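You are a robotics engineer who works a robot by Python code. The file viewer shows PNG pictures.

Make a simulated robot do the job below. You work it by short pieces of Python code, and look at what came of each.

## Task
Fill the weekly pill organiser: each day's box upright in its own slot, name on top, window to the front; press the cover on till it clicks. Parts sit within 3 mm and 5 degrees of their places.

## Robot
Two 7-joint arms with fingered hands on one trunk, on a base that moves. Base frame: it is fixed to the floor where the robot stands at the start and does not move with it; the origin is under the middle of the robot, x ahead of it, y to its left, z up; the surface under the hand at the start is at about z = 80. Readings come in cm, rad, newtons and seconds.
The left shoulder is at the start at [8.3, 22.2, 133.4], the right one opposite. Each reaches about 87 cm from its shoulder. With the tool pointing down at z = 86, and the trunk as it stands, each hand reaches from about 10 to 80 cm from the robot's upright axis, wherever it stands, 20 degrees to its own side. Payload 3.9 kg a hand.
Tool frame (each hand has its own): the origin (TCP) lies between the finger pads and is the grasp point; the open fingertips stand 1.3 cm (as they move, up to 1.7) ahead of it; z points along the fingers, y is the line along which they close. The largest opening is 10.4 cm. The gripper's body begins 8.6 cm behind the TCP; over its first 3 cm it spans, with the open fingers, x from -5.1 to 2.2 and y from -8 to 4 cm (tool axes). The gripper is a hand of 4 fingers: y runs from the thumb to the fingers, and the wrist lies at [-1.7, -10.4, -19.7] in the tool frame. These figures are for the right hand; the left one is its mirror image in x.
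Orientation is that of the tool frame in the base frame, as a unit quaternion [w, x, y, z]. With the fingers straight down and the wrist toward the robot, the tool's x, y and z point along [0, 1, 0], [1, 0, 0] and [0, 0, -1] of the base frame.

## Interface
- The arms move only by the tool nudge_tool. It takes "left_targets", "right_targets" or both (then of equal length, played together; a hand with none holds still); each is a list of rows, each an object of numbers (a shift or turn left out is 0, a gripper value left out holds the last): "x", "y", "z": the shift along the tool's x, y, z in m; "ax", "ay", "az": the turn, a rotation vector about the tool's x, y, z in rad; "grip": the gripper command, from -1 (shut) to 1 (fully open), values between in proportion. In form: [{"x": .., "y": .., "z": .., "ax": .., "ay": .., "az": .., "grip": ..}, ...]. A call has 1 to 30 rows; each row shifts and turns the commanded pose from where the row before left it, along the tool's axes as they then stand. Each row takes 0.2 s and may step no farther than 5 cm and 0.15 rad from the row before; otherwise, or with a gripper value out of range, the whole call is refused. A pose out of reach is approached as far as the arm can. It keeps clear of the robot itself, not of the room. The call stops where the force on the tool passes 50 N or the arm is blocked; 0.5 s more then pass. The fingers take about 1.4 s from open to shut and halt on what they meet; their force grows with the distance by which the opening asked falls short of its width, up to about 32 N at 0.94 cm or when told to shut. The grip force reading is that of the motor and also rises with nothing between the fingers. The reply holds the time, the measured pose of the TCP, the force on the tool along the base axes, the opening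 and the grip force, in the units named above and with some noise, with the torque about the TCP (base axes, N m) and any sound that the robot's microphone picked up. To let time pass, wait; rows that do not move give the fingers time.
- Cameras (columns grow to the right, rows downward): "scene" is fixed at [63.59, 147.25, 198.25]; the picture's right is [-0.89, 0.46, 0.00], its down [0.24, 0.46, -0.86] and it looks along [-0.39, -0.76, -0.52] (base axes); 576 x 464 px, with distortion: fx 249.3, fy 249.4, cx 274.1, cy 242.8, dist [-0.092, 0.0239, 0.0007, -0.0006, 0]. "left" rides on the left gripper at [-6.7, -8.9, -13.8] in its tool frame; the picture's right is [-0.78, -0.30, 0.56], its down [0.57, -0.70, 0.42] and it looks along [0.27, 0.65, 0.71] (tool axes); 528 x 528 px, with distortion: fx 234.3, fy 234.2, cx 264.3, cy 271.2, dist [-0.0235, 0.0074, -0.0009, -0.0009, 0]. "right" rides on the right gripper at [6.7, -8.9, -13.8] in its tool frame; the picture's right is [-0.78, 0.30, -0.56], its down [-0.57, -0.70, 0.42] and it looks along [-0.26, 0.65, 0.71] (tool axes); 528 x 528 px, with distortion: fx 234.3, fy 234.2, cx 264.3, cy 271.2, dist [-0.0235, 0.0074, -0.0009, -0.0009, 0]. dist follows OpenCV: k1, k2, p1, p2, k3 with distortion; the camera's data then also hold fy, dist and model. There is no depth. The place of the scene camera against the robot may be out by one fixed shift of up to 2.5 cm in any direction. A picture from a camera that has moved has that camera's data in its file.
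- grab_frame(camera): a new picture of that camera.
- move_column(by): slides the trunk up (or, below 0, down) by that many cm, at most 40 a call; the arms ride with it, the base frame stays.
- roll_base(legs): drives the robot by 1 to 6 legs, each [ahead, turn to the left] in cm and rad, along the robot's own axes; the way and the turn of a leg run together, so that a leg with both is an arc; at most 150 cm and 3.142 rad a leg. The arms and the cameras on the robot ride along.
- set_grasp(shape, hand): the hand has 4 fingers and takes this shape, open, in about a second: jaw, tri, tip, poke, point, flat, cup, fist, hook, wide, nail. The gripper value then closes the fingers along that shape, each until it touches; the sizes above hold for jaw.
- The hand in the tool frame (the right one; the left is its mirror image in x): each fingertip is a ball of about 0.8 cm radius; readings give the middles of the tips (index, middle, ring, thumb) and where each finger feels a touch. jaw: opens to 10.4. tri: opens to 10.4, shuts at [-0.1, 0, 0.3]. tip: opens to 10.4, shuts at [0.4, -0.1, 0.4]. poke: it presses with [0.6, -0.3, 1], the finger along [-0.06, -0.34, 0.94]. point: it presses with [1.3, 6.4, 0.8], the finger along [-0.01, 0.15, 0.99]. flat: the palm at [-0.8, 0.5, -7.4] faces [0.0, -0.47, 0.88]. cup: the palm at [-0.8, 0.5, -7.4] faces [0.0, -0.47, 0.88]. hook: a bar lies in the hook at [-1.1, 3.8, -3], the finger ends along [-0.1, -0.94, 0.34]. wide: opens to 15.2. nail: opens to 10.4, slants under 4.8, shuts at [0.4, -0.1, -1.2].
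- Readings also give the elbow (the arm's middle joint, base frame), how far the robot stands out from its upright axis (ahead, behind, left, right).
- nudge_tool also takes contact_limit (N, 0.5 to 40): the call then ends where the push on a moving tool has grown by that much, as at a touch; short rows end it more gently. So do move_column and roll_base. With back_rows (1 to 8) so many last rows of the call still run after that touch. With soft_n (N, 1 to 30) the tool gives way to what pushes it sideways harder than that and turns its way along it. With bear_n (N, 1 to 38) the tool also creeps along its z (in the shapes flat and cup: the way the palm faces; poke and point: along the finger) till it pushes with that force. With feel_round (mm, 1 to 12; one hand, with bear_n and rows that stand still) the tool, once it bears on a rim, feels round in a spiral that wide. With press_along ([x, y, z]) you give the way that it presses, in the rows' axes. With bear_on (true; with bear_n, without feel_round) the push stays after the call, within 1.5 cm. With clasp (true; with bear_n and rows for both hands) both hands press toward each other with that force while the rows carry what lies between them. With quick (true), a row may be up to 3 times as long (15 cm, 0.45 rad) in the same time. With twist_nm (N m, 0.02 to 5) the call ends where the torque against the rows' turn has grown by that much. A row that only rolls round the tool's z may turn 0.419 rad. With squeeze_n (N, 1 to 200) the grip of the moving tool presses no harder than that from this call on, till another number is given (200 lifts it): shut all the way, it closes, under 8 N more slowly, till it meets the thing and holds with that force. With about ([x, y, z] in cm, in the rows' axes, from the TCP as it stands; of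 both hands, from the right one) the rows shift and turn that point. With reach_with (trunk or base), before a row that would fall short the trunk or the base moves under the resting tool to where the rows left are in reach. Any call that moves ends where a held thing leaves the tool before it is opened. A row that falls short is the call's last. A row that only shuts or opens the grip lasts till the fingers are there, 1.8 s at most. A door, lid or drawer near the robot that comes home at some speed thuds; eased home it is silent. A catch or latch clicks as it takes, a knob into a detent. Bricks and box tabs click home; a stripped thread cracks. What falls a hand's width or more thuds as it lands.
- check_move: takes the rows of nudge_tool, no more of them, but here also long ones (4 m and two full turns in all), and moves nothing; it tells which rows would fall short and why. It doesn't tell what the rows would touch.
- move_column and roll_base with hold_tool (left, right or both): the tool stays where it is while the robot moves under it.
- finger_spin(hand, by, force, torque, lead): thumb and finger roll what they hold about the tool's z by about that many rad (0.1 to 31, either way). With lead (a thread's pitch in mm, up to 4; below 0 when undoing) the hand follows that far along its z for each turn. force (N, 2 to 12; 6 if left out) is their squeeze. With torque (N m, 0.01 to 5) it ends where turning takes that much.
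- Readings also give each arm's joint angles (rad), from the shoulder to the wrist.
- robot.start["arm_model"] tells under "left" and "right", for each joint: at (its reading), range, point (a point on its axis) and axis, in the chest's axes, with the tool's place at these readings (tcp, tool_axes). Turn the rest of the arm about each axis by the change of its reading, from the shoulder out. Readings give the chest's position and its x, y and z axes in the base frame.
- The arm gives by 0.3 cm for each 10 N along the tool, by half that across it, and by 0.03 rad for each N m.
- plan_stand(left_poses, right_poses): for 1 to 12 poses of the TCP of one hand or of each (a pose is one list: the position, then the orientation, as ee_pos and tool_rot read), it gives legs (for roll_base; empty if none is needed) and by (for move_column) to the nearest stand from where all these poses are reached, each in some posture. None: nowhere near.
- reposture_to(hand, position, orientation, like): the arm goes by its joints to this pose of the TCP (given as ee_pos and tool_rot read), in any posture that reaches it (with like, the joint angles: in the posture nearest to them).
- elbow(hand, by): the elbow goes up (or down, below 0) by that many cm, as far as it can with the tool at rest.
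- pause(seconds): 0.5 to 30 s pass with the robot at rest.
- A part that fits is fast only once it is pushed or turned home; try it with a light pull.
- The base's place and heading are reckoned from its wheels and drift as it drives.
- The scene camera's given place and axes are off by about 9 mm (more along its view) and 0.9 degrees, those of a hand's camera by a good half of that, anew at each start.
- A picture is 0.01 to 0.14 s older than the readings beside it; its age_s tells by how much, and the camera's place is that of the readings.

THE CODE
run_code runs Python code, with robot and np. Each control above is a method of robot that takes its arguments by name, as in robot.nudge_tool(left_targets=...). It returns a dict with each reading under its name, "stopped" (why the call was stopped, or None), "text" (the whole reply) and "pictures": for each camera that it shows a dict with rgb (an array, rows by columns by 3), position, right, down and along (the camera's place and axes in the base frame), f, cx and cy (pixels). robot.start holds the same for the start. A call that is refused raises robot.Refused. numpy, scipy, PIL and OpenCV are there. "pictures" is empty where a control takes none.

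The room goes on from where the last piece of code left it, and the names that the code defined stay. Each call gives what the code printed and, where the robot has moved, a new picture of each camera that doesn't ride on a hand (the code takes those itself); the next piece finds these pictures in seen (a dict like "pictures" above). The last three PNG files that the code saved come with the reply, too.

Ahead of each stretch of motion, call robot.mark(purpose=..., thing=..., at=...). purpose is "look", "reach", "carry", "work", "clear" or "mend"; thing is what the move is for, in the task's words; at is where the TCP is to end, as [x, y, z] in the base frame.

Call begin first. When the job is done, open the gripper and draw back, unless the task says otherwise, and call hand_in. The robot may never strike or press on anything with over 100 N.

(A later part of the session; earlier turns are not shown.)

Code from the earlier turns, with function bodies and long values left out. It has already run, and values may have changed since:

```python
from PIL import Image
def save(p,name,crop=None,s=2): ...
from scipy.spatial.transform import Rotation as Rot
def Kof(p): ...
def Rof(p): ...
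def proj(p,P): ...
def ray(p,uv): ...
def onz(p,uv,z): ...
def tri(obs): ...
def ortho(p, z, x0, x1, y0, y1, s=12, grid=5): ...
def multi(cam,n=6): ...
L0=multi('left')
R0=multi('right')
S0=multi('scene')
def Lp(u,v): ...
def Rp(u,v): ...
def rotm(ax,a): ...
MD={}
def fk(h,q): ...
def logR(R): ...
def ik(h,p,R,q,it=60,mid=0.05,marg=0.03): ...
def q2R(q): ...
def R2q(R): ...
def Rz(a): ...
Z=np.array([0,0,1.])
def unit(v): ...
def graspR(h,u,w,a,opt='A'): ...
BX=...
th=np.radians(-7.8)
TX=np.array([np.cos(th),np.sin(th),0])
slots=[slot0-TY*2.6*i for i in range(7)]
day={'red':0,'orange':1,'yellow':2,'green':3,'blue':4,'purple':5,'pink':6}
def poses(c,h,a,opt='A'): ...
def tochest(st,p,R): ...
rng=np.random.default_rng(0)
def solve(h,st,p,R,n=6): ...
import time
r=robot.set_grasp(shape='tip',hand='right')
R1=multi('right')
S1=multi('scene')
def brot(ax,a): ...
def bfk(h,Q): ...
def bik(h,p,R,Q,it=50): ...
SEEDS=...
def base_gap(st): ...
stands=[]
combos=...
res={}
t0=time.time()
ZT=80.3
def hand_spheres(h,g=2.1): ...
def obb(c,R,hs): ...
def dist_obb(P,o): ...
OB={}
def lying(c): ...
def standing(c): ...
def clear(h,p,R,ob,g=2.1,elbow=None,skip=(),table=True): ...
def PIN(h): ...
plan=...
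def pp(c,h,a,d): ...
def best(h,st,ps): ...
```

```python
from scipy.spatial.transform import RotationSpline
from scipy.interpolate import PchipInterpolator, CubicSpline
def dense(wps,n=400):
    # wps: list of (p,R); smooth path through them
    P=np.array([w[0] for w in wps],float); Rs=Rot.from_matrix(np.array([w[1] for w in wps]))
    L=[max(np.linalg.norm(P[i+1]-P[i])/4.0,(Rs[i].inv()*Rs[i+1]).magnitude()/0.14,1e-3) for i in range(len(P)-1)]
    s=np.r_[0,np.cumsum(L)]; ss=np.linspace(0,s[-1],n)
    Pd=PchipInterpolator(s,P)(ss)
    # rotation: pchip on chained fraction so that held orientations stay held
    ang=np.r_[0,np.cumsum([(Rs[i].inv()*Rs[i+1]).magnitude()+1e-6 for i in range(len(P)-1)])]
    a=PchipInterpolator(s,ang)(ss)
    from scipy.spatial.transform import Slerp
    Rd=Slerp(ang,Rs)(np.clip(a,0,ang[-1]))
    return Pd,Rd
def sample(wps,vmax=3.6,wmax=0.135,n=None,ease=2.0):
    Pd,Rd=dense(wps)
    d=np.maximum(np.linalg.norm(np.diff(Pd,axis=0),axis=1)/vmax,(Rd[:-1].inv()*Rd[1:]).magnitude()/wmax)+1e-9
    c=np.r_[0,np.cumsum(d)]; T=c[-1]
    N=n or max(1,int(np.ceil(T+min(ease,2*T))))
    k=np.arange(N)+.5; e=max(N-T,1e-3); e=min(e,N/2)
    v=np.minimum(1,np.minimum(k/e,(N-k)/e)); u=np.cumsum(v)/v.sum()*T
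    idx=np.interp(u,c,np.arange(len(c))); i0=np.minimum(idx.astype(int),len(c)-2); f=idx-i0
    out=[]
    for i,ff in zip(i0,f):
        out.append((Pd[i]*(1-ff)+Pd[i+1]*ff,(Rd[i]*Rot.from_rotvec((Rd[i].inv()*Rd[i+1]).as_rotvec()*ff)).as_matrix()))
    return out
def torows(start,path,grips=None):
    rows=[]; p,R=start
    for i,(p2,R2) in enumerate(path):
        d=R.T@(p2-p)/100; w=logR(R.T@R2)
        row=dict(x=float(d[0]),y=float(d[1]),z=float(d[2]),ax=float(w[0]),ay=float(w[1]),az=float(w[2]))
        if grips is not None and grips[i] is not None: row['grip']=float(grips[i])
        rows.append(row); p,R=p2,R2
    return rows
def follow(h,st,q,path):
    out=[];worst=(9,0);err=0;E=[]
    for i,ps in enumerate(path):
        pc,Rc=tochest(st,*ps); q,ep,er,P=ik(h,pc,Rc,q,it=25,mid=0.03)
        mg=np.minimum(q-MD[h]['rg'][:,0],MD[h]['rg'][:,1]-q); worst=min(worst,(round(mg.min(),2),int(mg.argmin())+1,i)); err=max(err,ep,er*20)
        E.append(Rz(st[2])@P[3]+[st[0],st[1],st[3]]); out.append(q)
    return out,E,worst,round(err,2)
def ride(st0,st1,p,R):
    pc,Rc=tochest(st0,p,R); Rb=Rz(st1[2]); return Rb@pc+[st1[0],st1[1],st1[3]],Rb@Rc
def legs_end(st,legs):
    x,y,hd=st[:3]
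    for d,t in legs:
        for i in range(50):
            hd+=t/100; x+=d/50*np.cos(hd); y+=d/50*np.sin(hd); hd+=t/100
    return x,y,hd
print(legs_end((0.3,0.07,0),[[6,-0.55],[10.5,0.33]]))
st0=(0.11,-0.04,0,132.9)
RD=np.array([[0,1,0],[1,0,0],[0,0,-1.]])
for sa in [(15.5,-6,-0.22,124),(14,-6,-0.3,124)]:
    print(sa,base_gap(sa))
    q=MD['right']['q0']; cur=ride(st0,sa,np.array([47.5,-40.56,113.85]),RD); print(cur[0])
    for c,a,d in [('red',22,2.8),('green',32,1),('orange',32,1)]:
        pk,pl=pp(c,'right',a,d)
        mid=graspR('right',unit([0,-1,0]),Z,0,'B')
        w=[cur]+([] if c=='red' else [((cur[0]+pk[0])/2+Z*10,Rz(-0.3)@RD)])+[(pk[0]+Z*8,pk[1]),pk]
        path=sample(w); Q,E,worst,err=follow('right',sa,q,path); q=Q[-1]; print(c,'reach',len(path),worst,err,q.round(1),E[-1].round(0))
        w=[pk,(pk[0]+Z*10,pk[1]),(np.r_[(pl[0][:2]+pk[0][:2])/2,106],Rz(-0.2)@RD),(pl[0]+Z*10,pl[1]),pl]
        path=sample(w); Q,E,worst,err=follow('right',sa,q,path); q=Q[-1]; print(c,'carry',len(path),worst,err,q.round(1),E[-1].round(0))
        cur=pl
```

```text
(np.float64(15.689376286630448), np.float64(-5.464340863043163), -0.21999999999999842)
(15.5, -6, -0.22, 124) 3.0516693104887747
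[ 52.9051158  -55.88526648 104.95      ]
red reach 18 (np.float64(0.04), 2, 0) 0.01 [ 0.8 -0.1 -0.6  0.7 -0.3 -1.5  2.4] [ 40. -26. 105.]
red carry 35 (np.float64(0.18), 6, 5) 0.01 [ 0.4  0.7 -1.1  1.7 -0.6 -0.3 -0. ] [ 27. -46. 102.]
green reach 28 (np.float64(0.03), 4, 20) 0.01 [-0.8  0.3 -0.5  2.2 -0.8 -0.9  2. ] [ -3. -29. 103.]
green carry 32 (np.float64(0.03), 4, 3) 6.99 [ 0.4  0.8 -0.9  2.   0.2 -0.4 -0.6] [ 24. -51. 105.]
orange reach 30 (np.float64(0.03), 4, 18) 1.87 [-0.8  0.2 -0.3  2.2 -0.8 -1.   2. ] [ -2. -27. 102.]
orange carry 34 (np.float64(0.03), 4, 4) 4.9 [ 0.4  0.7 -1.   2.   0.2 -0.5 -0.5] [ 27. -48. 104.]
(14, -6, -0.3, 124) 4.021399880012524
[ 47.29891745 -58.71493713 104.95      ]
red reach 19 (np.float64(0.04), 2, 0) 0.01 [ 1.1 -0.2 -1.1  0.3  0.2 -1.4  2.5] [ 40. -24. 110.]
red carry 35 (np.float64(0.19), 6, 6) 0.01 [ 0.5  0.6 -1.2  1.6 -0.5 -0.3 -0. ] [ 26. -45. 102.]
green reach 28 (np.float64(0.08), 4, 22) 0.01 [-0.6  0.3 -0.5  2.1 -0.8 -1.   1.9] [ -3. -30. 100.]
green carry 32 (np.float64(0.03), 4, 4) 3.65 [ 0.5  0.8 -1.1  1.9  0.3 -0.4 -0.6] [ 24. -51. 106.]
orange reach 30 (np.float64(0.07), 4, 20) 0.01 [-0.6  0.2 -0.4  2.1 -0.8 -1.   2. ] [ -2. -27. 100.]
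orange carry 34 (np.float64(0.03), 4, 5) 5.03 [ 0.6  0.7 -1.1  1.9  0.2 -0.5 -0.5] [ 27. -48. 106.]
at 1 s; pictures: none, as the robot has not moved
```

```python
for sa in [(15.5,-6,-0.22,133),(15.5,-6,-0.22,138),(15,-6,-0.28,135),(5,-4,-0.22,128)]:
    print(sa,base_gap(sa))
    q=np.array([0.4,0.7,-1.1,1.7,-0.6,-0.3,0]); cur=pp('red','right',22,2.8)[1]; q=ik('right',*tochest(sa,*cur),q)[0]
    for c,a,d in [('green',30,1),('orange',30,1)]:
        pk,pl=pp(c,'right',a,d)
        w=[cur,((cur[0]+pk[0])/2+Z*10,Rz(-0.3)@RD),(pk[0]+Z*8,pk[1]),pk]
        path=sample(w); Q,E,worst,err=follow('right',sa,q,path); q=Q[-1]; print(c,'reach',len(path),worst,err,q.round(1),E[-1].round(0))
        w=[pk,(pk[0]+np.array([4,2,10]),pk[1]),(np.r_[(pl[0][:2]+pk[0][:2])/2,106],Rz(-0.2)@RD),(pl[0]+Z*10,pl[1]),pl]
        path=sample(w); Q,E,worst,err=follow('right',sa,q,path); q=Q[-1]; print(c,'carry',len(path),worst,err,q.round(1),E[-1].round(0))
        cur=pl
ob=dict(OB)
for a,d in [(20,3.3),(22,2.8),(25,3.3),(25,2.5),(28,3.3)]:
    pk,pl=pp('red','right',a,d); print(a,d,clear('right',*pk,ob,3.5,None,('red',)),clear('right',pl[0]+Z*1.2,pl[1],ob,3.1,None,('red',)))
```

```text
(15.5, -6, -0.22, 133) 3.0516693104887747
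green reach 28 (np.float64(0.24), 4, 21) 0.01 [-0.7  0.3 -0.5  1.9 -0.9 -0.8  2.2] [ -1. -30. 110.]
green carry 32 (np.float64(0.09), 4, 10) 0.01 [ 0.3  0.7 -1.   1.7 -0.2 -0.1 -0.3] [ 24. -48. 111.]
orange reach 30 (np.float64(0.2), 4, 20) 0.01 [-0.7  0.1 -0.3  1.9 -0.9 -0.8  2.2] [  0. -27. 109.]
orange carry 34 (np.float64(0.07), 4, 11) 0.01 [ 0.4  0.6 -1.1  1.7 -0.2 -0.3 -0.3] [ 26. -46. 111.]
(15.5, -6, -0.22, 138) 3.0516693104887747
green reach 28 (np.float64(0.39), 4, 20) 0.01 [-0.6  0.2 -0.4  1.7 -1.  -0.7  2.3] [  1. -30. 114.]
green carry 32 (np.float64(0.17), 4, 11) 0.01 [ 0.2  0.6 -0.9  1.5 -0.5  0.  -0.2] [ 23. -45. 114.]
orange reach 30 (np.float64(0.35), 4, 17) 0.01 [-0.6  0.1 -0.3  1.7 -1.  -0.8  2.3] [  2. -27. 113.]
orange carry 34 (np.float64(0.15), 4, 12) 0.01 [ 0.3  0.5 -1.   1.5 -0.4 -0.1 -0.2] [ 25. -43. 114.]
(15, -6, -0.28, 135) 3.1491152076091122
green reach 28 (np.float64(0.34), 4, 20) 0.01 [-0.6  0.3 -0.5  1.8 -0.9 -0.8  2.2] [ -1. -30. 110.]
green carry 32 (np.float64(0.18), 4, 10) 0.01 [ 0.4  0.6 -1.1  1.5 -0.2 -0.1 -0.3] [ 23. -46. 112.]
orange reach 30 (np.float64(0.3), 4, 19) 0.01 [-0.6  0.2 -0.3  1.8 -0.9 -0.8  2.2] [  0. -28. 110.]
orange carry 34 (np.float64(0.15), 4, 12) 0.01 [ 0.4  0.6 -1.1  1.6 -0.2 -0.2 -0.3] [ 25. -45. 112.]
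(5, -4, -0.22, 128) 13.380736526372562
green reach 28 (np.float64(0.34), 4, 22) 0.0 [-0.4  0.2 -0.4  1.9 -0.7 -1.   1.9] [ -3. -30. 101.]
green carry 32 (np.float64(0.31), 6, 11) 0.01 [ 0.7  0.7 -1.1  1.5  0.3 -0.1 -0.5] [ 22. -46. 111.]
orange reach 30 (np.float64(0.35), 4, 21) 0.01 [-0.4  0.1 -0.3  1.8 -0.7 -1.1  2. ] [ -2. -28. 100.]
orange carry 34 (np.float64(0.3), 6, 13) 0.01 [ 0.7  0.6 -1.1  1.5  0.2 -0.2 -0.5] [ 24. -44. 110.]
20 3.3 [(1.5, 'yellow', 5), (2.3, 'table', 5), (2.3, 'tray', 13)] [(-0.1, 'cover', 22), (3.4, 'tray', 0), (5.5, 'plinth', 0)]
22 2.8 [(1.6, 'tray', 13), (1.6, 'yellow', 5), (2.1, 'plinth', 12)] [(-0.1, 'cover', 22), (3.9, 'tray', 0), (6.0, 'plinth', 0)]
25 3.3 [(1.5, 'yellow', 5), (1.8, 'tray', 13), (2.2, 'table', 5)] [(-0.0, 'cover', 22), (3.4, 'tray', 0), (5.5, 'plinth', 0)]
25 2.5 [(1.0, 'tray', 13), (1.6, 'plinth', 12), (1.6, 'yellow', 5)] [(0.2, 'cover', 22), (4.2, 'tray', 0), (6.3, 'plinth', 0)]
28 3.3 [(1.5, 'yellow', 5), (1.6, 'tray', 13), (1.9, 'plinth', 13)] [(0.2, 'cover', 22), (3.4, 'tray', 0), (5.5, 'plinth', 0)]
at 1 s; pictures: none, as the robot has not moved
```

```python
ob=dict(OB); ob['green']=standing('green')
for a,d in [(20,3.3),(22,2.8),(25,3.3),(18,3.5)]:
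    pk,pl=pp('red','right',a,d); print(a,d,clear('right',*pk,ob,3.5,np.array([45,-28,108.]),('red',)))
ob['red']=standing('red')
for a,d in [(20,1),(25,1),(30,1),(25,2.5)]:
    pk,pl=pp('purple','left',a,d); print(a,d,clear('left',*pk,ob,3.5,np.array([52,3,108.]),('purple',)))
q=MD['right']['q0']; cur=(np.array([47.5,-40.56,113.85]),RD); sa=st0
for c,a,d in [('green',32,1)]:
    pk,pl=pp(c,'right',a,d)
    w=[cur,(pk[0]+Z*8,pk[1]),pk]
    path=sample(w); Q,E,worst,err=follow('right',sa,q,path); q=Q[-1]; print(c,'reach',len(path),worst,err,q.round(1),E[-1].round(0))
    w=[pk,(pk[0]+np.array([2,1,10]),pk[1]),(np.r_[(pl[0][:2]+pk[0][:2])/2,106],Rz(-0.2)@RD),(pl[0]+Z*10,pl[1]),pl]
    path=sample(w); Q,E,worst,err=follow('right',sa,q,path); q=Q[-1]; print(c,'carry',len(path),worst,err,q.round(1),E[-1].round(0))
r=robot.check_move(right_targets=torows(cur,sample([cur,(pk[0]+Z*8,pk[1]),pk]))); print(r['text']); print(r.keys())
```

```text
20 3.3 [(0.5, 'green', 16), (1.5, 'yellow', 5), (2.3, 'table', 5)]
22 2.8 [(-0.2, 'green', 16), (1.6, 'tray', 13), (1.6, 'yellow', 5)]
25 3.3 [(-0.7, 'green', 16), (1.5, 'yellow', 5), (1.8, 'tray', 13)]
18 3.5 [(1.0, 'green', 15), (1.5, 'yellow', 5), (2.3, 'table', 5)]
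20 1 [(2.0, 'green', 20), (2.0, 'plinth', 5), (2.1, 'tray', 6)]
25 1 [(1.1, 'green', 20), (1.9, 'plinth', 5), (2.1, 'tray', 6)]
30 1 [(0.4, 'green', 20), (1.9, 'plinth', 5), (2.0, 'table', 5)]
25 2.5 [(1.6, 'green', 21), (2.2, 'table', 5), (2.3, 'tray', 6)]
green reach 17 (np.float64(0.04), 4, 6) 0.01 [-0.4  0.3 -0.3  1.7 -0.6 -0.9  2.2] [ -2. -31. 107.]
green carry 32 (np.float64(0.36), 4, 7) 0.01 [ 0.5  0.9 -1.   1.3  0.3  0.1 -0.4] [ 23. -41. 117.]
every row is in reach
right fingertips at the last pose, as now bent (base frame): [[47.1, -42.5, 81.9], [41.5, -37.5, 84.5], [39.4, -37.7, 84.3], [43.3, -31.3, 81.5]]
dict_keys(['stopped', 'text', 'every row is in reach', 'right fingertips at the last pose, as now bent (base frame)', 'pictures'])
at 1 s; pictures: scene
```

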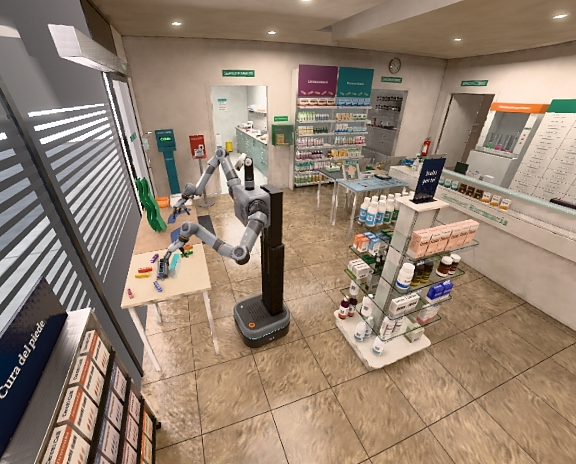

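```python
VIEWS=[]  # every hand-camera view with tool pose and base stand index
STAND=0
def pose(r,h): return np.array(r[h+'_ee_pos'],float),q2R(r[h+'_tool_rot'])
print(robot.grab_frame(camera='left').keys())
VIEWS+= [dict(p=L0,h='left',stand=0,tag='L0'),dict(p=R1,h='right',stand=0,tag='R0')]
robot.mark(purpose='reach',thing='LUN box (red)',at=[52.7,-55.4,105])
r=robot.roll_base(legs=[[6,-0.55],[10,0.33]]); print(r['stopped'],r['robot x, y, heading'])
r=robot.move_column(by=-9); print(r['text'])
STAND=1
def look(h,tag,n=6):
    p=multi(h,n); VIEWS.append(dict(p=p,h=h,stand=STAND,tag=tag)); globals()[tag]=p; return p
look('left','L2'); look('right','R2'); save(L2,'left.png'); save(R2,'right.png')
```

```text
dict_keys(['stopped', 'text', 'taken', 'pictures'])
None [14.9, -4.9, -0.229]
t: 6.0
left_ee_pos: [75.38, -8.51, 99.93]
left_tool_rot: [0.0, 0.783, 0.622, 0.0]
left_wrist_force: [0.0, 0.0, 0.0]
left_ft_torque: [-0.01, -0.03, 0.01]
left_finger_gap: 10.38
left_grasp_force: 0.1
left_shape: jaw
left_fingertips: [[-1.23, 5.91, 0.37], [1.12, 6.02, 0.48], [3.52, 6.01, 0.0], [-0.08, -6.01, 0.09]]
left_joint angles: [0.698, 0.733, -0.763, 1.984, 0.49, -1.513, 1.035]
left_elbow: [50.2, 24.76, 108.83]
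right_ee_pos: [51.91, -55.68, 104.87]
right_tool_rot: [0.0, 0.783, 0.622, 0.0]
right_wrist_force: [-0.4, 0.2, 0.9]
right_ft_torque: [0.01, -0.02, -0.03]
right_finger_gap: 9.81
right_grasp_force: 0.1
right_shape: tip
right_fingertips: [[1.26, 5.77, 0.31], [-1.1, -0.4, -4.64], [-3.03, -0.7, -5.4], [-0.02, -5.96, 0.08]]
right_joint angles: [-0.038, 2.546, -0.599, 2.274, 0.761, 0.0, 1.553]
right_elbow: [15.43, -46.6, 146.87]
trunk travel left (down, up): [-69.2, 24.8]
robot x, y, heading: [14.89, -4.9, -0.228]
stands out: [67.4, 24.3, 45.2, 48.4]
chest position: [14.89, -5.29, 123.98]
chest axes: [[0.9739, -0.2269, 0.0], [0.2269, 0.9739, -0.0003], [0.0001, 0.0003, 1.0]]
at 6 s; pictures: scene, left.png, right.png
```

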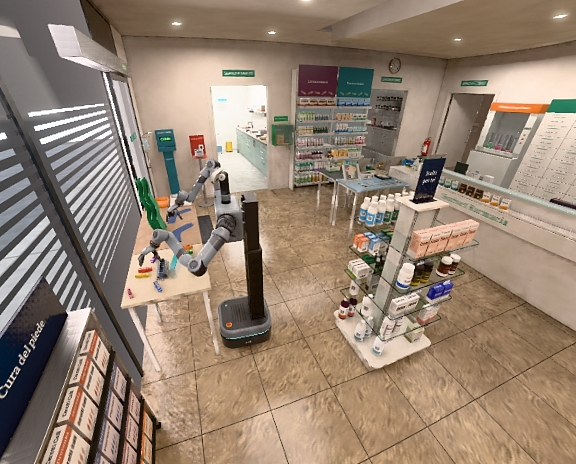

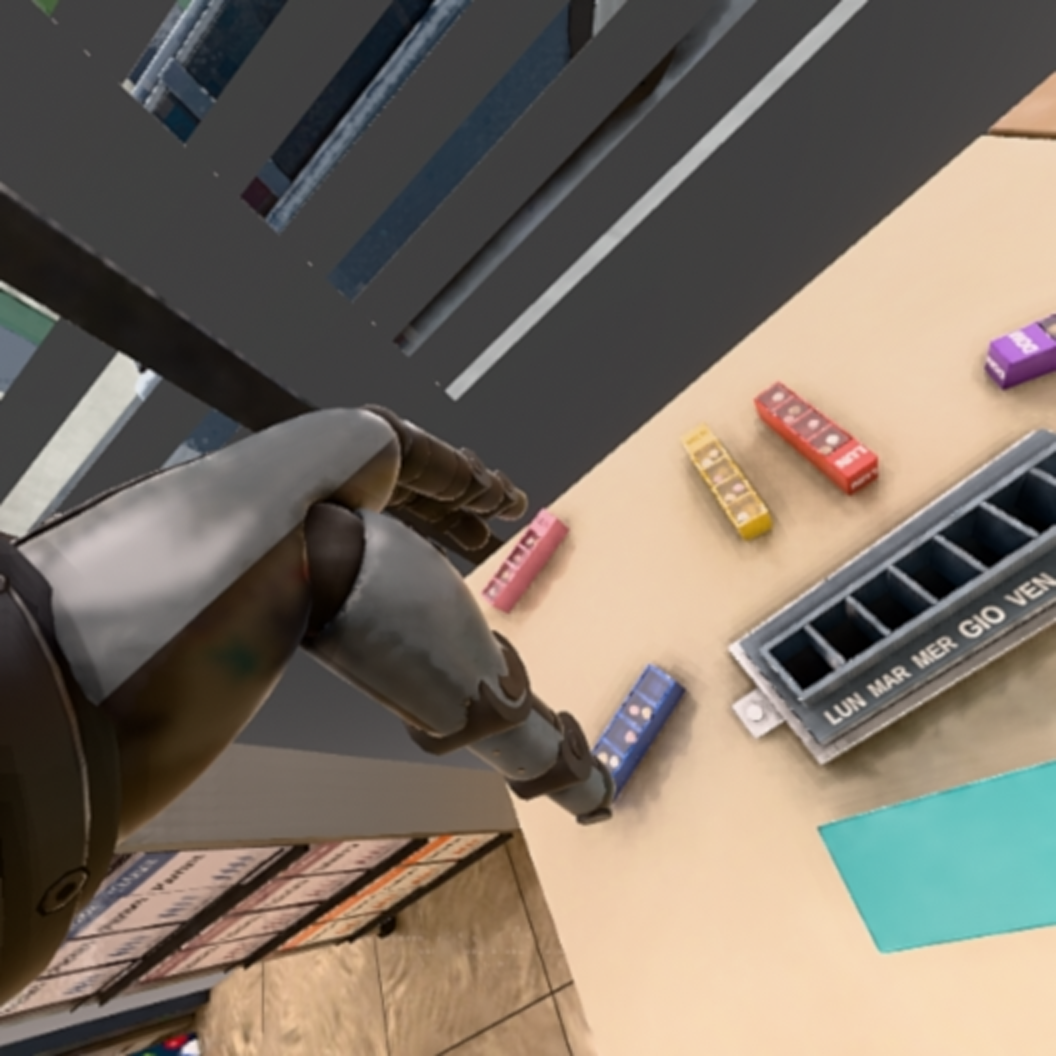

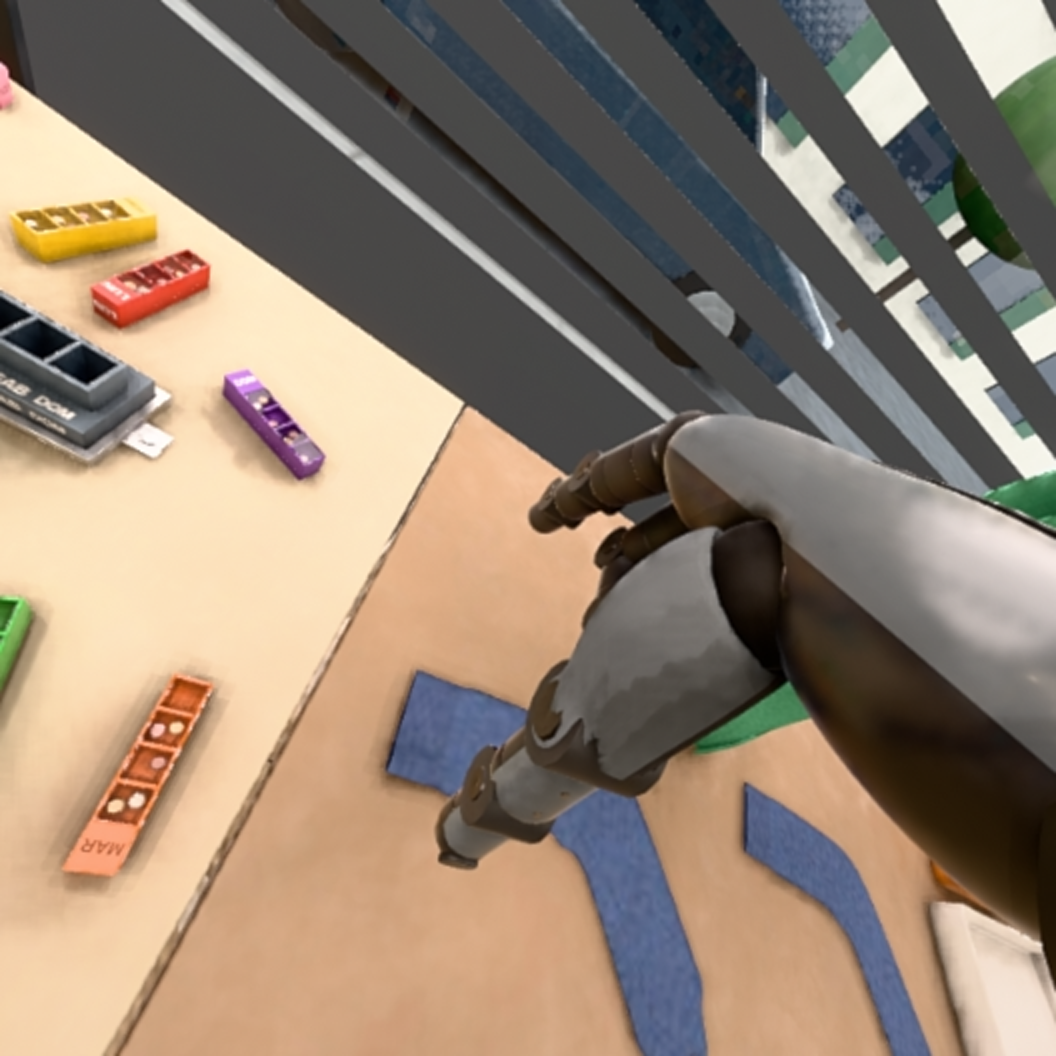

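```python
L2=multi('left',16); VIEWS[-2]['p']=L2
save(L2,'left.png',(230,140,528,420),4)
a=ortho(L2,82.7,72,100,-34,4,28,0); Image.fromarray(a).save('scene.png')
save(R2,'right.png',(0,80,180,260),6)
```

```text
at 6 s; pictures: left.png, scene.png, right.png
```

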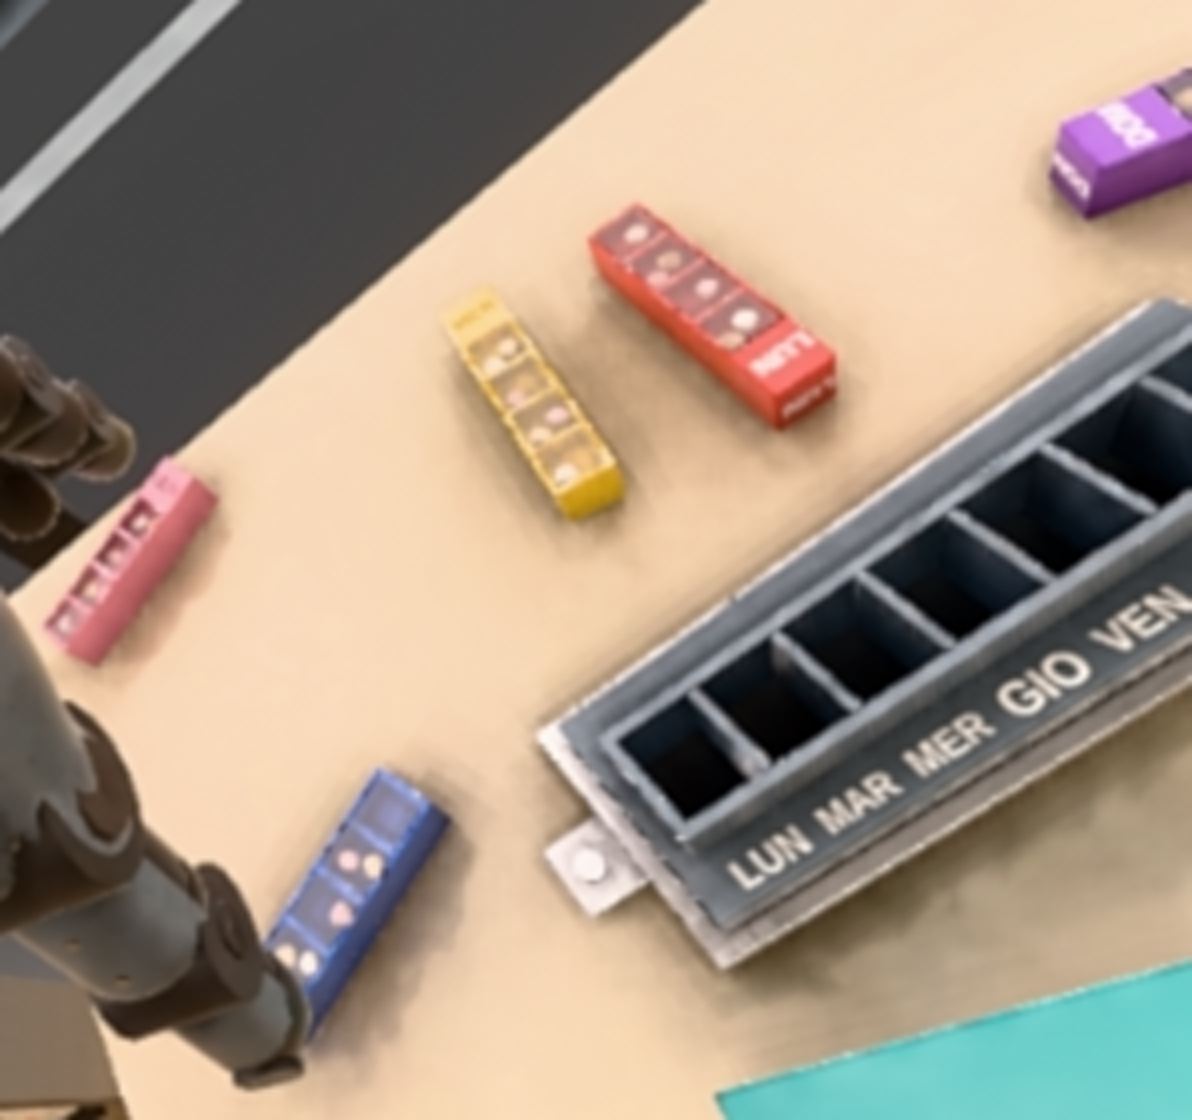

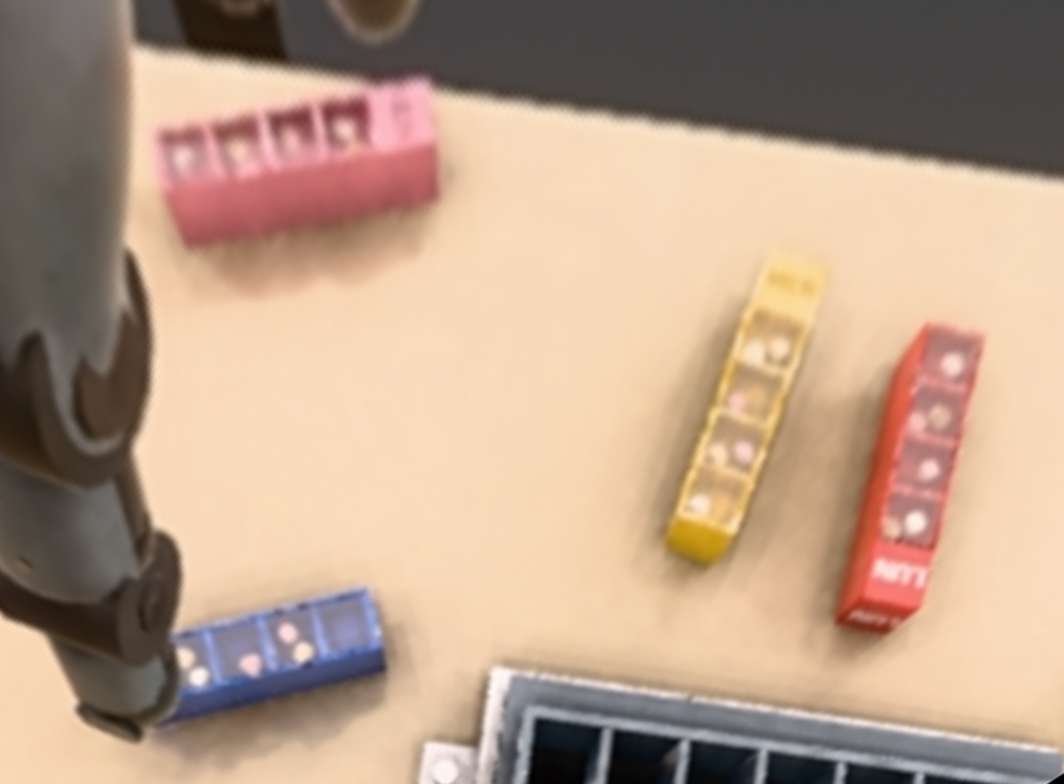

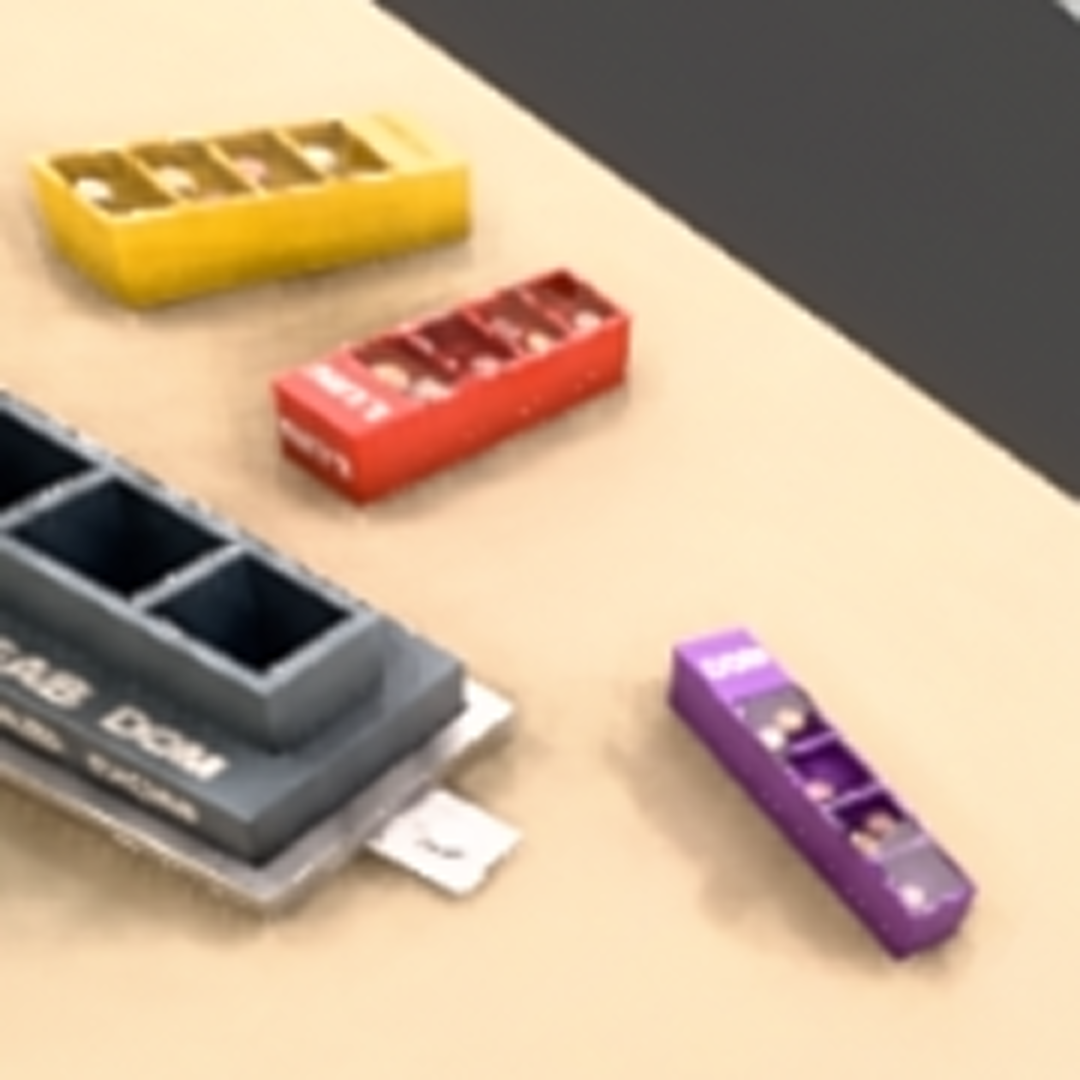

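```python
from scipy.optimize import least_squares
day={'red':0,'orange':1,'yellow':2,'green':3,'pink':4,'blue':5,'purple':6}
PR={}; SG={}
def addp(k,v,s): PR[k]=float(v); SG[k]=(float(v),float(s))
for h in ['left','right']:
    for i in range(3): addp(f'{h}t{i}',0,0.35); addp(f'{h}r{i}',0,0.008)
for i,s in enumerate([1,1,0.02]): addp(f'st0_{i}',0,s)
for k,v,s in [('zt',80.3,1),('tx',70.3,3),('ty',-23,3),('ta',th,.1),('th',4.8,1),('pitch',2.6,.3),('sw',2.35,.3),('sd',2.7,.3),('wall',.25,.2),
              ('ph',2.6,1),('pf',3.6,1),('pb',2.4,1),('pl',10,1),('bh',.4,.3),('bf',4.2,1),('bb',2.9,1),('bl',10.7,1),
              ('L',10.3,1),('W',2.1,.5),('H',2.5,.5),('cx',60.8,3),('cy',-18.7,3),('ca',np.radians(-20),.2),('cL',19.5,1),('cW',4,1),('cH',9.1,1)]: addp(k,v,s)
for c in BX:
    n,f=map(np.array,BX[c]); m=(n+f)/2; addp(c+'x',m[0],3); addp(c+'y',m[1],3); addp(c+'a',np.arctan2(*(n-f)[::-1]),.3)
def cam(v,P=None):
    P=P or PR; p=v['p']; h=v['h']; R=Rof(p)
    pos=p['position']+R.T@np.array([P[f'{h}t{i}'] for i in range(3)])
    w=np.array([P[f'{h}r{i}'] for i in range(3)]); n=np.linalg.norm(w)
    R=(rotm(w/n,n) if n>1e-12 else np.eye(3))@R
    if f"st{v['stand']}_0" in P:
        s=[P[f"st{v['stand']}_{i}"] for i in range(3)]; Q=Rz(s[2]); c0=np.array([70,-23,0.])
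        pos=Q@(pos-c0)+c0+[s[0],s[1],0]; R=R@Q.T
    q=dict(p); q['position']=pos; q['right'],q['down'],q['along']=R; return q
def trayF(P): return np.array([P['tx'],P['ty'],P['zt']]),Rz(P['ta'])
def pt(name,P):
    k=name[0]
    if k in BX:   # (colour, +1 name end/-1 foot, +1 left of u/-1, 1 top/0 bottom)
        return np.array([P[k+'x'],P[k+'y'],P['zt']])+Rz(P[k+'a'])@np.array([name[1]*P['L']/2,name[2]*P['W']/2,name[3]*P['H']])
    if k=='cover': return np.array([P['cx'],P['cy'],P['zt']])+Rz(P['ca'])@np.array([name[1]*P['cW']/2,name[2]*P['cL']/2,name[3]*P['cH']])
    o,R=trayF(P)
    if k=='slot': l=[name[2]*P['sd']/2,(3-name[1])*P['pitch']+name[3]*P['sw']/2,P['th']]
    if k=='block': l=[name[1]*(P['sd']/2+P['wall']),name[2]*(3*P['pitch']+P['sw']/2+P['wall']),P['th'] if name[3] else P['ph']]
    if k=='plinth': l=[P['pb'] if name[1]>0 else -P['pf'],name[2]*P['pl'],P['ph'] if name[3] else P['bh']]
    if k=='plate': l=[P['bb'] if name[1]>0 else -P['bf'],name[2]*P['bl'],P['bh']*name[3]]
    return o+R@np.array(l)
def V(tag): return [v for v in VIEWS if v['tag']==tag][-1]
PTS=[]
def addpts(tag,org,s,d):
    for n,(u,v) in d.items(): PTS.append((tag,n,np.array([org[0]+(u+.5)/s-.5,org[1]+(v+.5)/s-.5])))
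addpts('L2',(230,140),4,{('block',-1,1,1):(683,841),('block',1,1,1):(603,738),('slot',0,1,1):(617,740),('slot',0,-1,1):(683,822),('slot',0,1,-1):(693,692),('slot',0,-1,-1):(755,767),
 ('slot',3,1,-1):(948,514),('slot',3,-1,-1):(1038,576),('slot',4,1,1):(965,510),('slot',4,-1,1):(1053,574),
 ('plate',1,1,1):(537,735),('plate',-1,1,1):(724,966),('plate',1,-1,1):(1155,298),
 ('red',1,-1,1):(777,397),('red',1,1,1):(836,356),('red',1,-1,0):(779,430),('red',1,1,0):(835,393),('red',-1,-1,1):(588,241),('red',-1,1,1):(638,204),
 ('yellow',-1,1,1):(557,491),('yellow',-1,-1,1):(620,468),('yellow',-1,1,0):(570,521),('yellow',-1,-1,0):(624,497),('yellow',1,1,1):(441,307),('yellow',1,-1,1):(489,286),
 ('purple',1,-1,1):(1060,125),('purple',1,1,1):(1092,174),('purple',1,-1,0):(1050,172),('purple',1,1,0):(1088,218),
 ('blue',-1,-1,1):(381,768),('blue',-1,1,1):(430,797),('blue',-1,1,0):(452,818),('cover',1,1,1):(717,1096),
 ('pink',1,1,1):(171,458),('pink',1,-1,0):(217,499),('pink',-1,-1,0):(93,664),('pink',-1,1,1):(45,630)})
addpts('L2',(0,0),2,{('cover',-1,1,1):(880,953)})
addpts('R2',(0,80),6,{('block',-1,-1,1):(267,693),('block',1,-1,1):(378,612),('slot',6,-1,-1):(263,672),('slot',6,1,-1):(354,613),('slot',6,1,1):(248,551),('slot',6,-1,1):(146,607),
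 ('plinth',-1,-1,1):(245,826),('plinth',1,-1,1):(464,664),('block',-1,-1,0):(275,752),('plate',-1,-1,1):(272,902),('plate',1,-1,1):(516,708),
 ('red',1,-1,1):(273,383),('red',1,1,1):(356,440),('red',1,1,0):(360,505),('red',1,-1,0):(281,452),('red',-1,-1,1):(566,267),('red',-1,1,1):(632,316),('red',-1,1,0):(627,377),
 ('yellow',-1,1,1):(27,158),('yellow',-1,-1,1):(118,221),('yellow',-1,-1,0):(138,310),('yellow',1,-1,1):(469,163),('yellow',1,-1,0):(470,235),
 ('purple',1,1,1):(672,648),('purple',1,-1,1):(745,627),('purple',1,1,0):(669,704),('purple',-1,1,1):(906,924),('purple',-1,-1,1):(976,888),('purple',-1,1,0):(900,962)})
addpts('R2',(0,0),2,{('orange',1,-1,1):(63,870),('orange',1,1,1):(113,877),('orange',-1,-1,1):(175,673),('orange',-1,1,1):(214,682)})
addpts('L0',(310,100),5,{('block',-1,1,1):(722,568),('block',1,1,1):(652,503),('cover',1,1,1):(736,652),('cover',-1,1,1):(805,777),('cover',-1,1,0):(780,908),
 ('blue',1,-1,1):(222,768),('blue',1,1,1):(268,800),('blue',1,1,0):(277,822),('blue',-1,1,0):(468,632),('blue',-1,-1,1):(412,572),('red',-1,-1,1):(722,108),('red',-1,1,1):(786,70),('red',1,-1,0):(886,294),('red',1,1,1):(968,199),
 ('yellow',-1,1,0):(642,385),('plate',1,1,1):(570,550),('pink',1,1,1):(207,329),('pink',1,-1,0):(247,377),('pink',-1,-1,0):(86,535),('pink',-1,1,1):(46,484)})
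addpts('R0',(30,100),5,{('block',-1,1,1):(397,465),('block',1,1,1):(464,434),('block',-1,-1,1):(770,780),('cover',1,1,1):(212,375),('cover',-1,1,1):(70,398),('cover',-1,1,0):(103,578),('cover',-1,-1,1):(467,880),('cover',1,-1,1):(578,825),('cover',-1,-1,0):(440,977),
 ('blue',1,-1,1):(148,196),('blue',1,1,1):(119,219),('blue',1,1,0):(123,266),('blue',-1,1,0):(388,398),('blue',-1,-1,1):(416,338),('red',-1,-1,1):(893,515),('red',1,1,0):(778,647),
 ('pink',-1,1,1):(499,102),('pink',-1,-1,0):(474,156),('pink',1,-1,0):(664,274),('pink',1,1,1):(690,225),('purple',1,1,1):(927,747),('purple',1,-1,1):(961,737),('purple',-1,1,0):(1013,940),('purple',-1,-1,1):(1063,906),('plate',-1,-1,1):(733,886),('plate',1,-1,1):(845,772)})
addpts('R0',(100,300),7,{('green',1,-1,1):(170,552),('green',1,1,1):(280,570),('green',-1,-1,1):(340,128),('green',-1,1,1):(431,152),('orange',1,1,1):(536,818),('orange',-1,1,1):(741,407),('orange',1,-1,0):(436,772)})
EDG=[]  # (tag, nameA, nameB, t array, measured uv, normal)
def fastproj(q,X):
    c=(X-q['position'])@np.array([q['right'],q['down'],q['along']]).T
    x=c[:,0]/c[:,2]; y=c[:,1]/c[:,2]; k1,k2,p1,p2,k3=q['dist']; r2=x*x+y*y; d=1+k1*r2+k2*r2*r2
    return np.stack([(x*d+2*p1*x*y+p2*(r2+2*x*x))*q['f']+q['cx'],(y*d+p1*(r2+2*y*y)+2*p2*x*y)*q['fy']+q['cy']],1)
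def BA(free=None,wp=1/0.6,we=1/0.5,verbose=True):
    keys=free or list(PR)
    def res(x):
        P=dict(PR); P.update(zip(keys,x)); C={}; cache={}
        def gc(t):
            if t not in C: C[t]=cam(V(t),P)
            return C[t]
        def gp(n):
            if n not in cache: cache[n]=pt(n,P)
            return cache[n]
        out=[]
        for t,n,uv in PTS: out.append((fastproj(gc(t),gp(n)[None])[0]-uv)*wp)
        for t,a,b,tt,uv,nn,w in EDG: out.append(((fastproj(gc(t),gp(a)+np.outer(tt,gp(b)-gp(a)))-uv)*nn).sum(1)*we*w)
        out.append(np.array([(P[k]-SG[k][0])/SG[k][1] for k in keys]))
        return np.concatenate(out)
    s=least_squares(res,[PR[k] for k in keys],loss='soft_l1',x_scale=[SG[k][1] for k in keys],max_nfev=25)
    PR.update(zip(keys,map(float,s.x))); sd=np.sqrt(np.diag(np.linalg.inv(s.jac.T@s.jac)))
    if verbose: print('rms',np.sqrt(np.mean(s.fun**2)).round(2),' '.join('%s=%.3f(%.3f)'%(k,PR[k],d) for k,d in zip(keys,sd)))
    return s
s=BA()
for t,n,uv in PTS:
    e=fastproj(cam(V(t)),pt(n,PR)[None])[0]-uv
    if np.linalg.norm(e)>1: print(t,n,e.round(1))
```

```text
rms 0.85 leftt0=0.086(0.299) leftr0=0.013(0.005) leftt1=0.022(0.289) leftr1=0.001(0.004) leftt2=-0.660(0.554) leftr2=-0.008(0.006) rightt0=-0.193(0.342) rightr0=-0.004(0.005) rightt1=-0.143(0.302) rightr1=-0.002(0.004) rightt2=0.507(0.519) rightr2=-0.011(0.006) st0_0=-0.068(0.166) st0_1=-0.116(0.159) st0_2=0.001(0.002) zt=81.129(0.528) tx=70.244(0.442) ty=-23.208(0.286) ta=-0.147(0.008) th=4.635(0.078) pitch=2.539(0.021) sw=2.239(0.048) sd=2.450(0.052) wall=0.368(0.040) ph=2.630(0.156) pf=3.596(0.114) pb=3.003(0.146) pl=9.908(0.115) bh=0.791(0.091) bf=4.036(0.069) bb=3.953(0.066) bl=10.538(0.086) L=9.840(0.076) W=2.064(0.031) H=2.205(0.051) cx=60.473(0.419) cy=-18.704(0.280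) ca=-0.353(0.008) cL=18.844(0.172) cW=3.860(0.053) cH=8.651(0.089) redx=82.221(0.490) redy=-28.367(0.325) reda=2.916(0.009) orangex=47.726(0.410) orangey=-44.857(0.339) orangea=3.122(0.010) yellowx=84.843(0.505) yellowy=-22.434(0.333) yellowa=-0.343(0.011) greenx=49.409(0.398) greeny=-35.724(0.315) greena=-2.897(0.016) bluex=75.808(0.495) bluey=-4.385(0.324) bluea=1.810(0.012) purplex=74.034(0.463) purpley=-41.259(0.330) purplea=1.025(0.012) pinkx=93.868(0.579) pinky=-6.349(0.387) pinka=-1.407(0.017)
L2 ('slot', 0, -1, 1) [ 0.4 -1.1]
L2 ('slot', 0, -1, -1) [1.4 0.2]
L2 ('slot', 3, -1, -1) [0.9 1.6]
L2 ('slot', 4, 1, 1) [-1.8 -0.5]
L2 ('yellow', -1, 1, 1) [-0.   1.1]
L2 ('yellow', -1, -1, 1) [-1.4 -0.8]
L2 ('yellow', -1, -1, 0) [ 0.6 -1. ]
L2 ('yellow', 1, 1, 1) [-0.  2.]
L2 ('purple', 1, 1, 1) [ 2.1 -1.2]
L2 ('blue', -1, 1, 1) [0.2 1.5]
L2 ('pink', -1, 1, 1) [-0.8 -0.6]
R2 ('yellow', -1, 1, 1) [0.5 0.9]
R2 ('yellow', -1, -1, 1) [-1.3  1.2]
R2 ('yellow', -1, -1, 0) [-1.7 -0.8]
R2 ('purple', -1, 1, 1) [ 1.3 -0.7]
L0 ('blue', 1, 1, 1) [-1.  -0.9]
L0 ('red', 1, 1, 1) [0.5 1.1]
R0 ('cover', -1, 1, 0) [-0.8 -1.3]
R0 ('green', 1, -1, 1) [ 1.  -0.2]
at 6 s; pictures: none, as the robot has not moved
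```

```python
LAST=r
def cur(h): return pose(LAST,h)
def stnow(): 
    c=LAST['chest position']; a=LAST['chest axes'][0]; return (c[0],c[1],np.arctan2(a[1],a[0]),c[2])
def g2c(g): return float(np.clip(-1+2*g/10.1,-1,1))
def brief(r,hs):
    print('t',r['t'],'stopped:',r['stopped'])
    for h in hs:
        print(' ',h,'pos',r[h+'_ee_pos'],'F',r[h+'_wrist_force'],'gap',r[h+'_finger_gap'],'gf',r[h+'_grasp_force'],'tips',r[h+'_fingertips'][0],r[h+'_fingertips'][3],'q',np.round(r[h+'_joint angles'],2).tolist(),'elb',r[h+'_elbow'])
    known=('t:','left_','right_','trunk travel','robot x','stands out','chest ')
    for l in r['text'].split('\n'):
        if not l.startswith(known) or 'touch' in l or 'mean' in l: print('  >',l)
def mkrows(W,grip=None,**kw):
    # W: dict hand-> waypoint list (without start)
    paths={h:sample([cur(h)]+W[h],**kw) for h in W}; n=max(len(p) for p in paths.values())
    kw2=dict(kw); kw2['n']=n
    paths={h:(p if len(p)==n else sample([cur(h)]+W[h],**kw2)) for h,p in paths.items()}
    rows={}
    for h in W:
        g=[None]*n
        if grip and h in grip:
            for i,v in grip[h].items(): g[min(i,n-1)]=v
        rows[h+'_targets']=torows(cur(h),paths[h],g)
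    return rows,paths
def chk(rows):
    r=robot.check_move(**{k:v[:30] for k,v in rows.items()}); print('CHECK',len(list(rows.values())[0]),'rows:',r['text'].split('\n')[0] if 'every row' in r['text'] else r['text']); return 'every row is in reach' in r['text']
def run(rows,**kw):
    global LAST
    n=len(list(rows.values())[0])
    for i in range(0,n,30):
        LAST=robot.nudge_tool(**{k:v[i:i+30] for k,v in rows.items()},**kw)
        if LAST['stopped']: break
    brief(LAST,[k.split('_')[0] for k in rows]); return LAST
def boxF(c):
    u=Rz(PR[c+'a'])[:,0]; return np.array([PR[c+'x'],PR[c+'y'],PR['zt']+PR['H']/2]),u
def pickpose(c,h,a,d,dz=0.0):
    m,u=boxF(c); R=graspR(h,u,Z,np.radians(a),'B'); return m+u*(PR['L']/2-d)+Z*dz-R@PIN(h),R
def slotc(i):
    o,R=trayF(PR); return o+R@np.array([0,(3-i)*PR['pitch'],PR['th']])
STATE={c:'lying' for c in BX}
def obstacles():
    o,R=trayF(PR); ob={}
    ob['tray']=obb(o+Z*PR['th']/2,R,(PR['sd']/2+PR['wall'],3*PR['pitch']+PR['sw']/2+PR['wall'],PR['th']/2))
    ob['plinth']=obb(o+Z*PR['ph']/2,R,(3.6,10,PR['ph']/2))
    ob['cover']=obb((PR['cx'],PR['cy'],PR['zt']+PR['cH']/2),Rz(PR['ca']),(PR['cW']/2,PR['cL']/2,PR['cH']/2)); ob['wall']=OB['wall']
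    for c in BX:
        if STATE[c]=='lying': m,u=boxF(c); ob[c]=obb(m,Rz(PR[c+'a']),(PR['L']/2,PR['W']/2,PR['H']/2))
        elif STATE[c]=='in': ob[c]=obb(np.r_[slotc(day[c])[:2],PR['zt']+1.2+PR['L']/2],R,(PR['H']/2,PR['W']/2,PR['L']/2))
    return ob
def simpath(h,path,g=3,skip=(),held=None):
    global ZT; ZT=PR['zt']
    Q,E,worst,err=follow(h,stnow(),np.array(LAST[h+'_joint angles']),path); ob=obstacles()
    cl=min((clear(h,*ps,ob,g,e,skip)[0],i) for i,(ps,e) in enumerate(zip(path,E)))
    s='%s sim worst margin %s err %s q %s elbow %s clear %s'%(h,worst,err,Q[-1].round(1),E[-1].round(0),cl)
    if held is not None:
        best=(99,)
        for i,(p,R) in enumerate(path):
            X=p+held@R.T
            for k,o in ob.items():
                if k not in skip: best=min(best,(round(float(dist_obb(X,o).min()),1),k,i))
        s+=' held %s'%(best,)
    print(s)
pk=pickpose('red','right',23,3.0); pre=(pk[0]+Z*7,pk[1])
wl=(np.array([78,2,97.]),pickpose('purple','left',25,1)[1])
rows,paths=mkrows({'right':[(np.array([70,-40,101.]),Rot.from_rotvec(logR(pk[1]@cur('right')[1].T)*.6).as_matrix()@cur('right')[1]),pre],'left':[wl]},grip={'right':{3:g2c(4.4)}})
for h in paths: simpath(h,paths[h],5)
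chk(rows)
d=[]
for a,b in zip(paths['right'],paths['left']):
    A=hand_spheres('right',5); B=hand_spheres('left',10); PA=a[0]+A[:,:3]@a[1].T; PB=b[0]+B[:,:3]@b[1].T
    d.append((np.linalg.norm(PA[:,None]-PB[None],axis=2)-A[:,3:4]-B[:,3]).min())
print(np.round(d,0))
def predict(h,ps,names):
    sg=1 if h=='right' else -1
    Rc=np.array([[-0.7755,0.297*sg,-0.557*sg],[-0.573*sg,-0.7017,0.4234],[-0.2651*sg,0.6475,0.7144]])@ps[1].T
    q=dict(R2); q['position']=ps[0]+ps[1]@np.array([6.7*sg,-8.9,-13.8]); q['right'],q['down'],q['along']=Rc
    print({k:(proj(q,X)[0]*2).round(0).tolist() for k,X in names.items()})
nm={c:boxF(c)[0] for c in BX}; nm['s0']=slotc(0); nm['s6']=slotc(6)
predict('right',pre,nm); predict('left',wl,nm)
```

```text
right sim worst margin (np.float64(0.04), 2, 0) err 0.01 q [ 0.8 -0.1 -0.6  0.9 -0.3 -1.7  2.4] elbow [ 40. -27. 106.] clear ((5.4, 'red', 4), 14)
left sim worst margin (np.float64(0.49), 4, 3) err 0.0 q [ 0.5  1.2 -0.6  1.8  1.4 -0.9  0.4] elbow [ 45.  36. 115.] clear ((9.0, 'table', 0), 0)
CHECK 15 rows: every row is in reach
[34. 32. 29. 27. 25. 24. 23. 23. 23. 21. 19. 17. 16. 13. 13.]
{'red': [454.0, 685.0], 'orange': [917.0, 556.0], 'yellow': [364.0, 813.0], 'green': [955.0, 657.0], 'blue': [581.0, 2849.0], 'purple': [607.0, 524.0], 'pink': [-1520.0, 3158.0], 's0': [757.0, 1116.0], 's6': [730.0, 654.0]}
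{'red': [736.0, 444.0], 'orange': [1359.0, 463.0], 'yellow': [677.0, 473.0], 'green': [1314.0, 542.0], 'blue': [657.0, 689.0], 'purple': [884.0, 393.0], 'pink': [483.0, 548.0], 's0': [816.0, 569.0], 's6': [930.0, 444.0]}
at 6 s; pictures: scene
```

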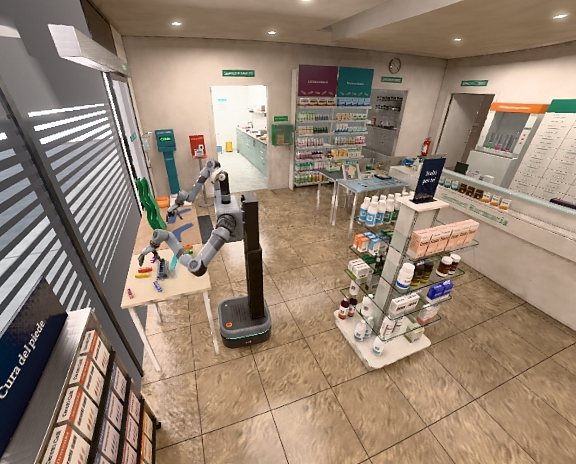

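```python
robot.mark(purpose='reach',thing='LUN box (red)',at=pre[0].round(1).tolist())
LAST=robot.set_grasp(shape='tip',hand='left')
rows,paths=mkrows({'right':[(np.array([70,-40,101.]),Rot.from_rotvec(logR(pk[1]@cur('right')[1].T)*.6).as_matrix()@cur('right')[1]),pre],'left':[wl]},grip={'right':{3:g2c(4.4)},'left':{3:g2c(4.4)}})
run(rows)
print(pre[0],logR(pre[1].T@cur('right')[1]))
look('left','L3',10); look('right','R3',10); save(L3,'left.png'); save(R3,'right.png')
```

```text
t 11.1 stopped: None
  right pos [79.77, -27.8, 89.5] F [-0.2, 0.4, -0.8] gap 4.54 gf 0.0 tips [0.85, 2.96, 0.44] [-0.05, -3.25, 0.31] q [0.99, 0.18, -1.07, 1.03, 0.29, -1.78, 2.62] elb [42.47, -32.71, 109.38]
  left pos [77.95, 1.89, 97.0] F [0.1, 0.4, -0.1] gap 4.64 gf 0.2 tips [-0.93, 3.02, 0.38] [-0.01, -3.19, 0.26] q [0.39, 0.94, -0.33, 1.84, 1.27, -1.08, 0.35] elb [44.16, 33.44, 109.31]
  > left joints allow a turn about the tool's z of: [1.92, -3.142]
  > right joints allow a turn about the tool's z of: [0.698, -4.189]
[ 79.82767518 -27.87019577  89.38974651] [-0.00095369 -0.00208268 -0.00251412]
at 11 s; pictures: scene, left.png, right.png
```

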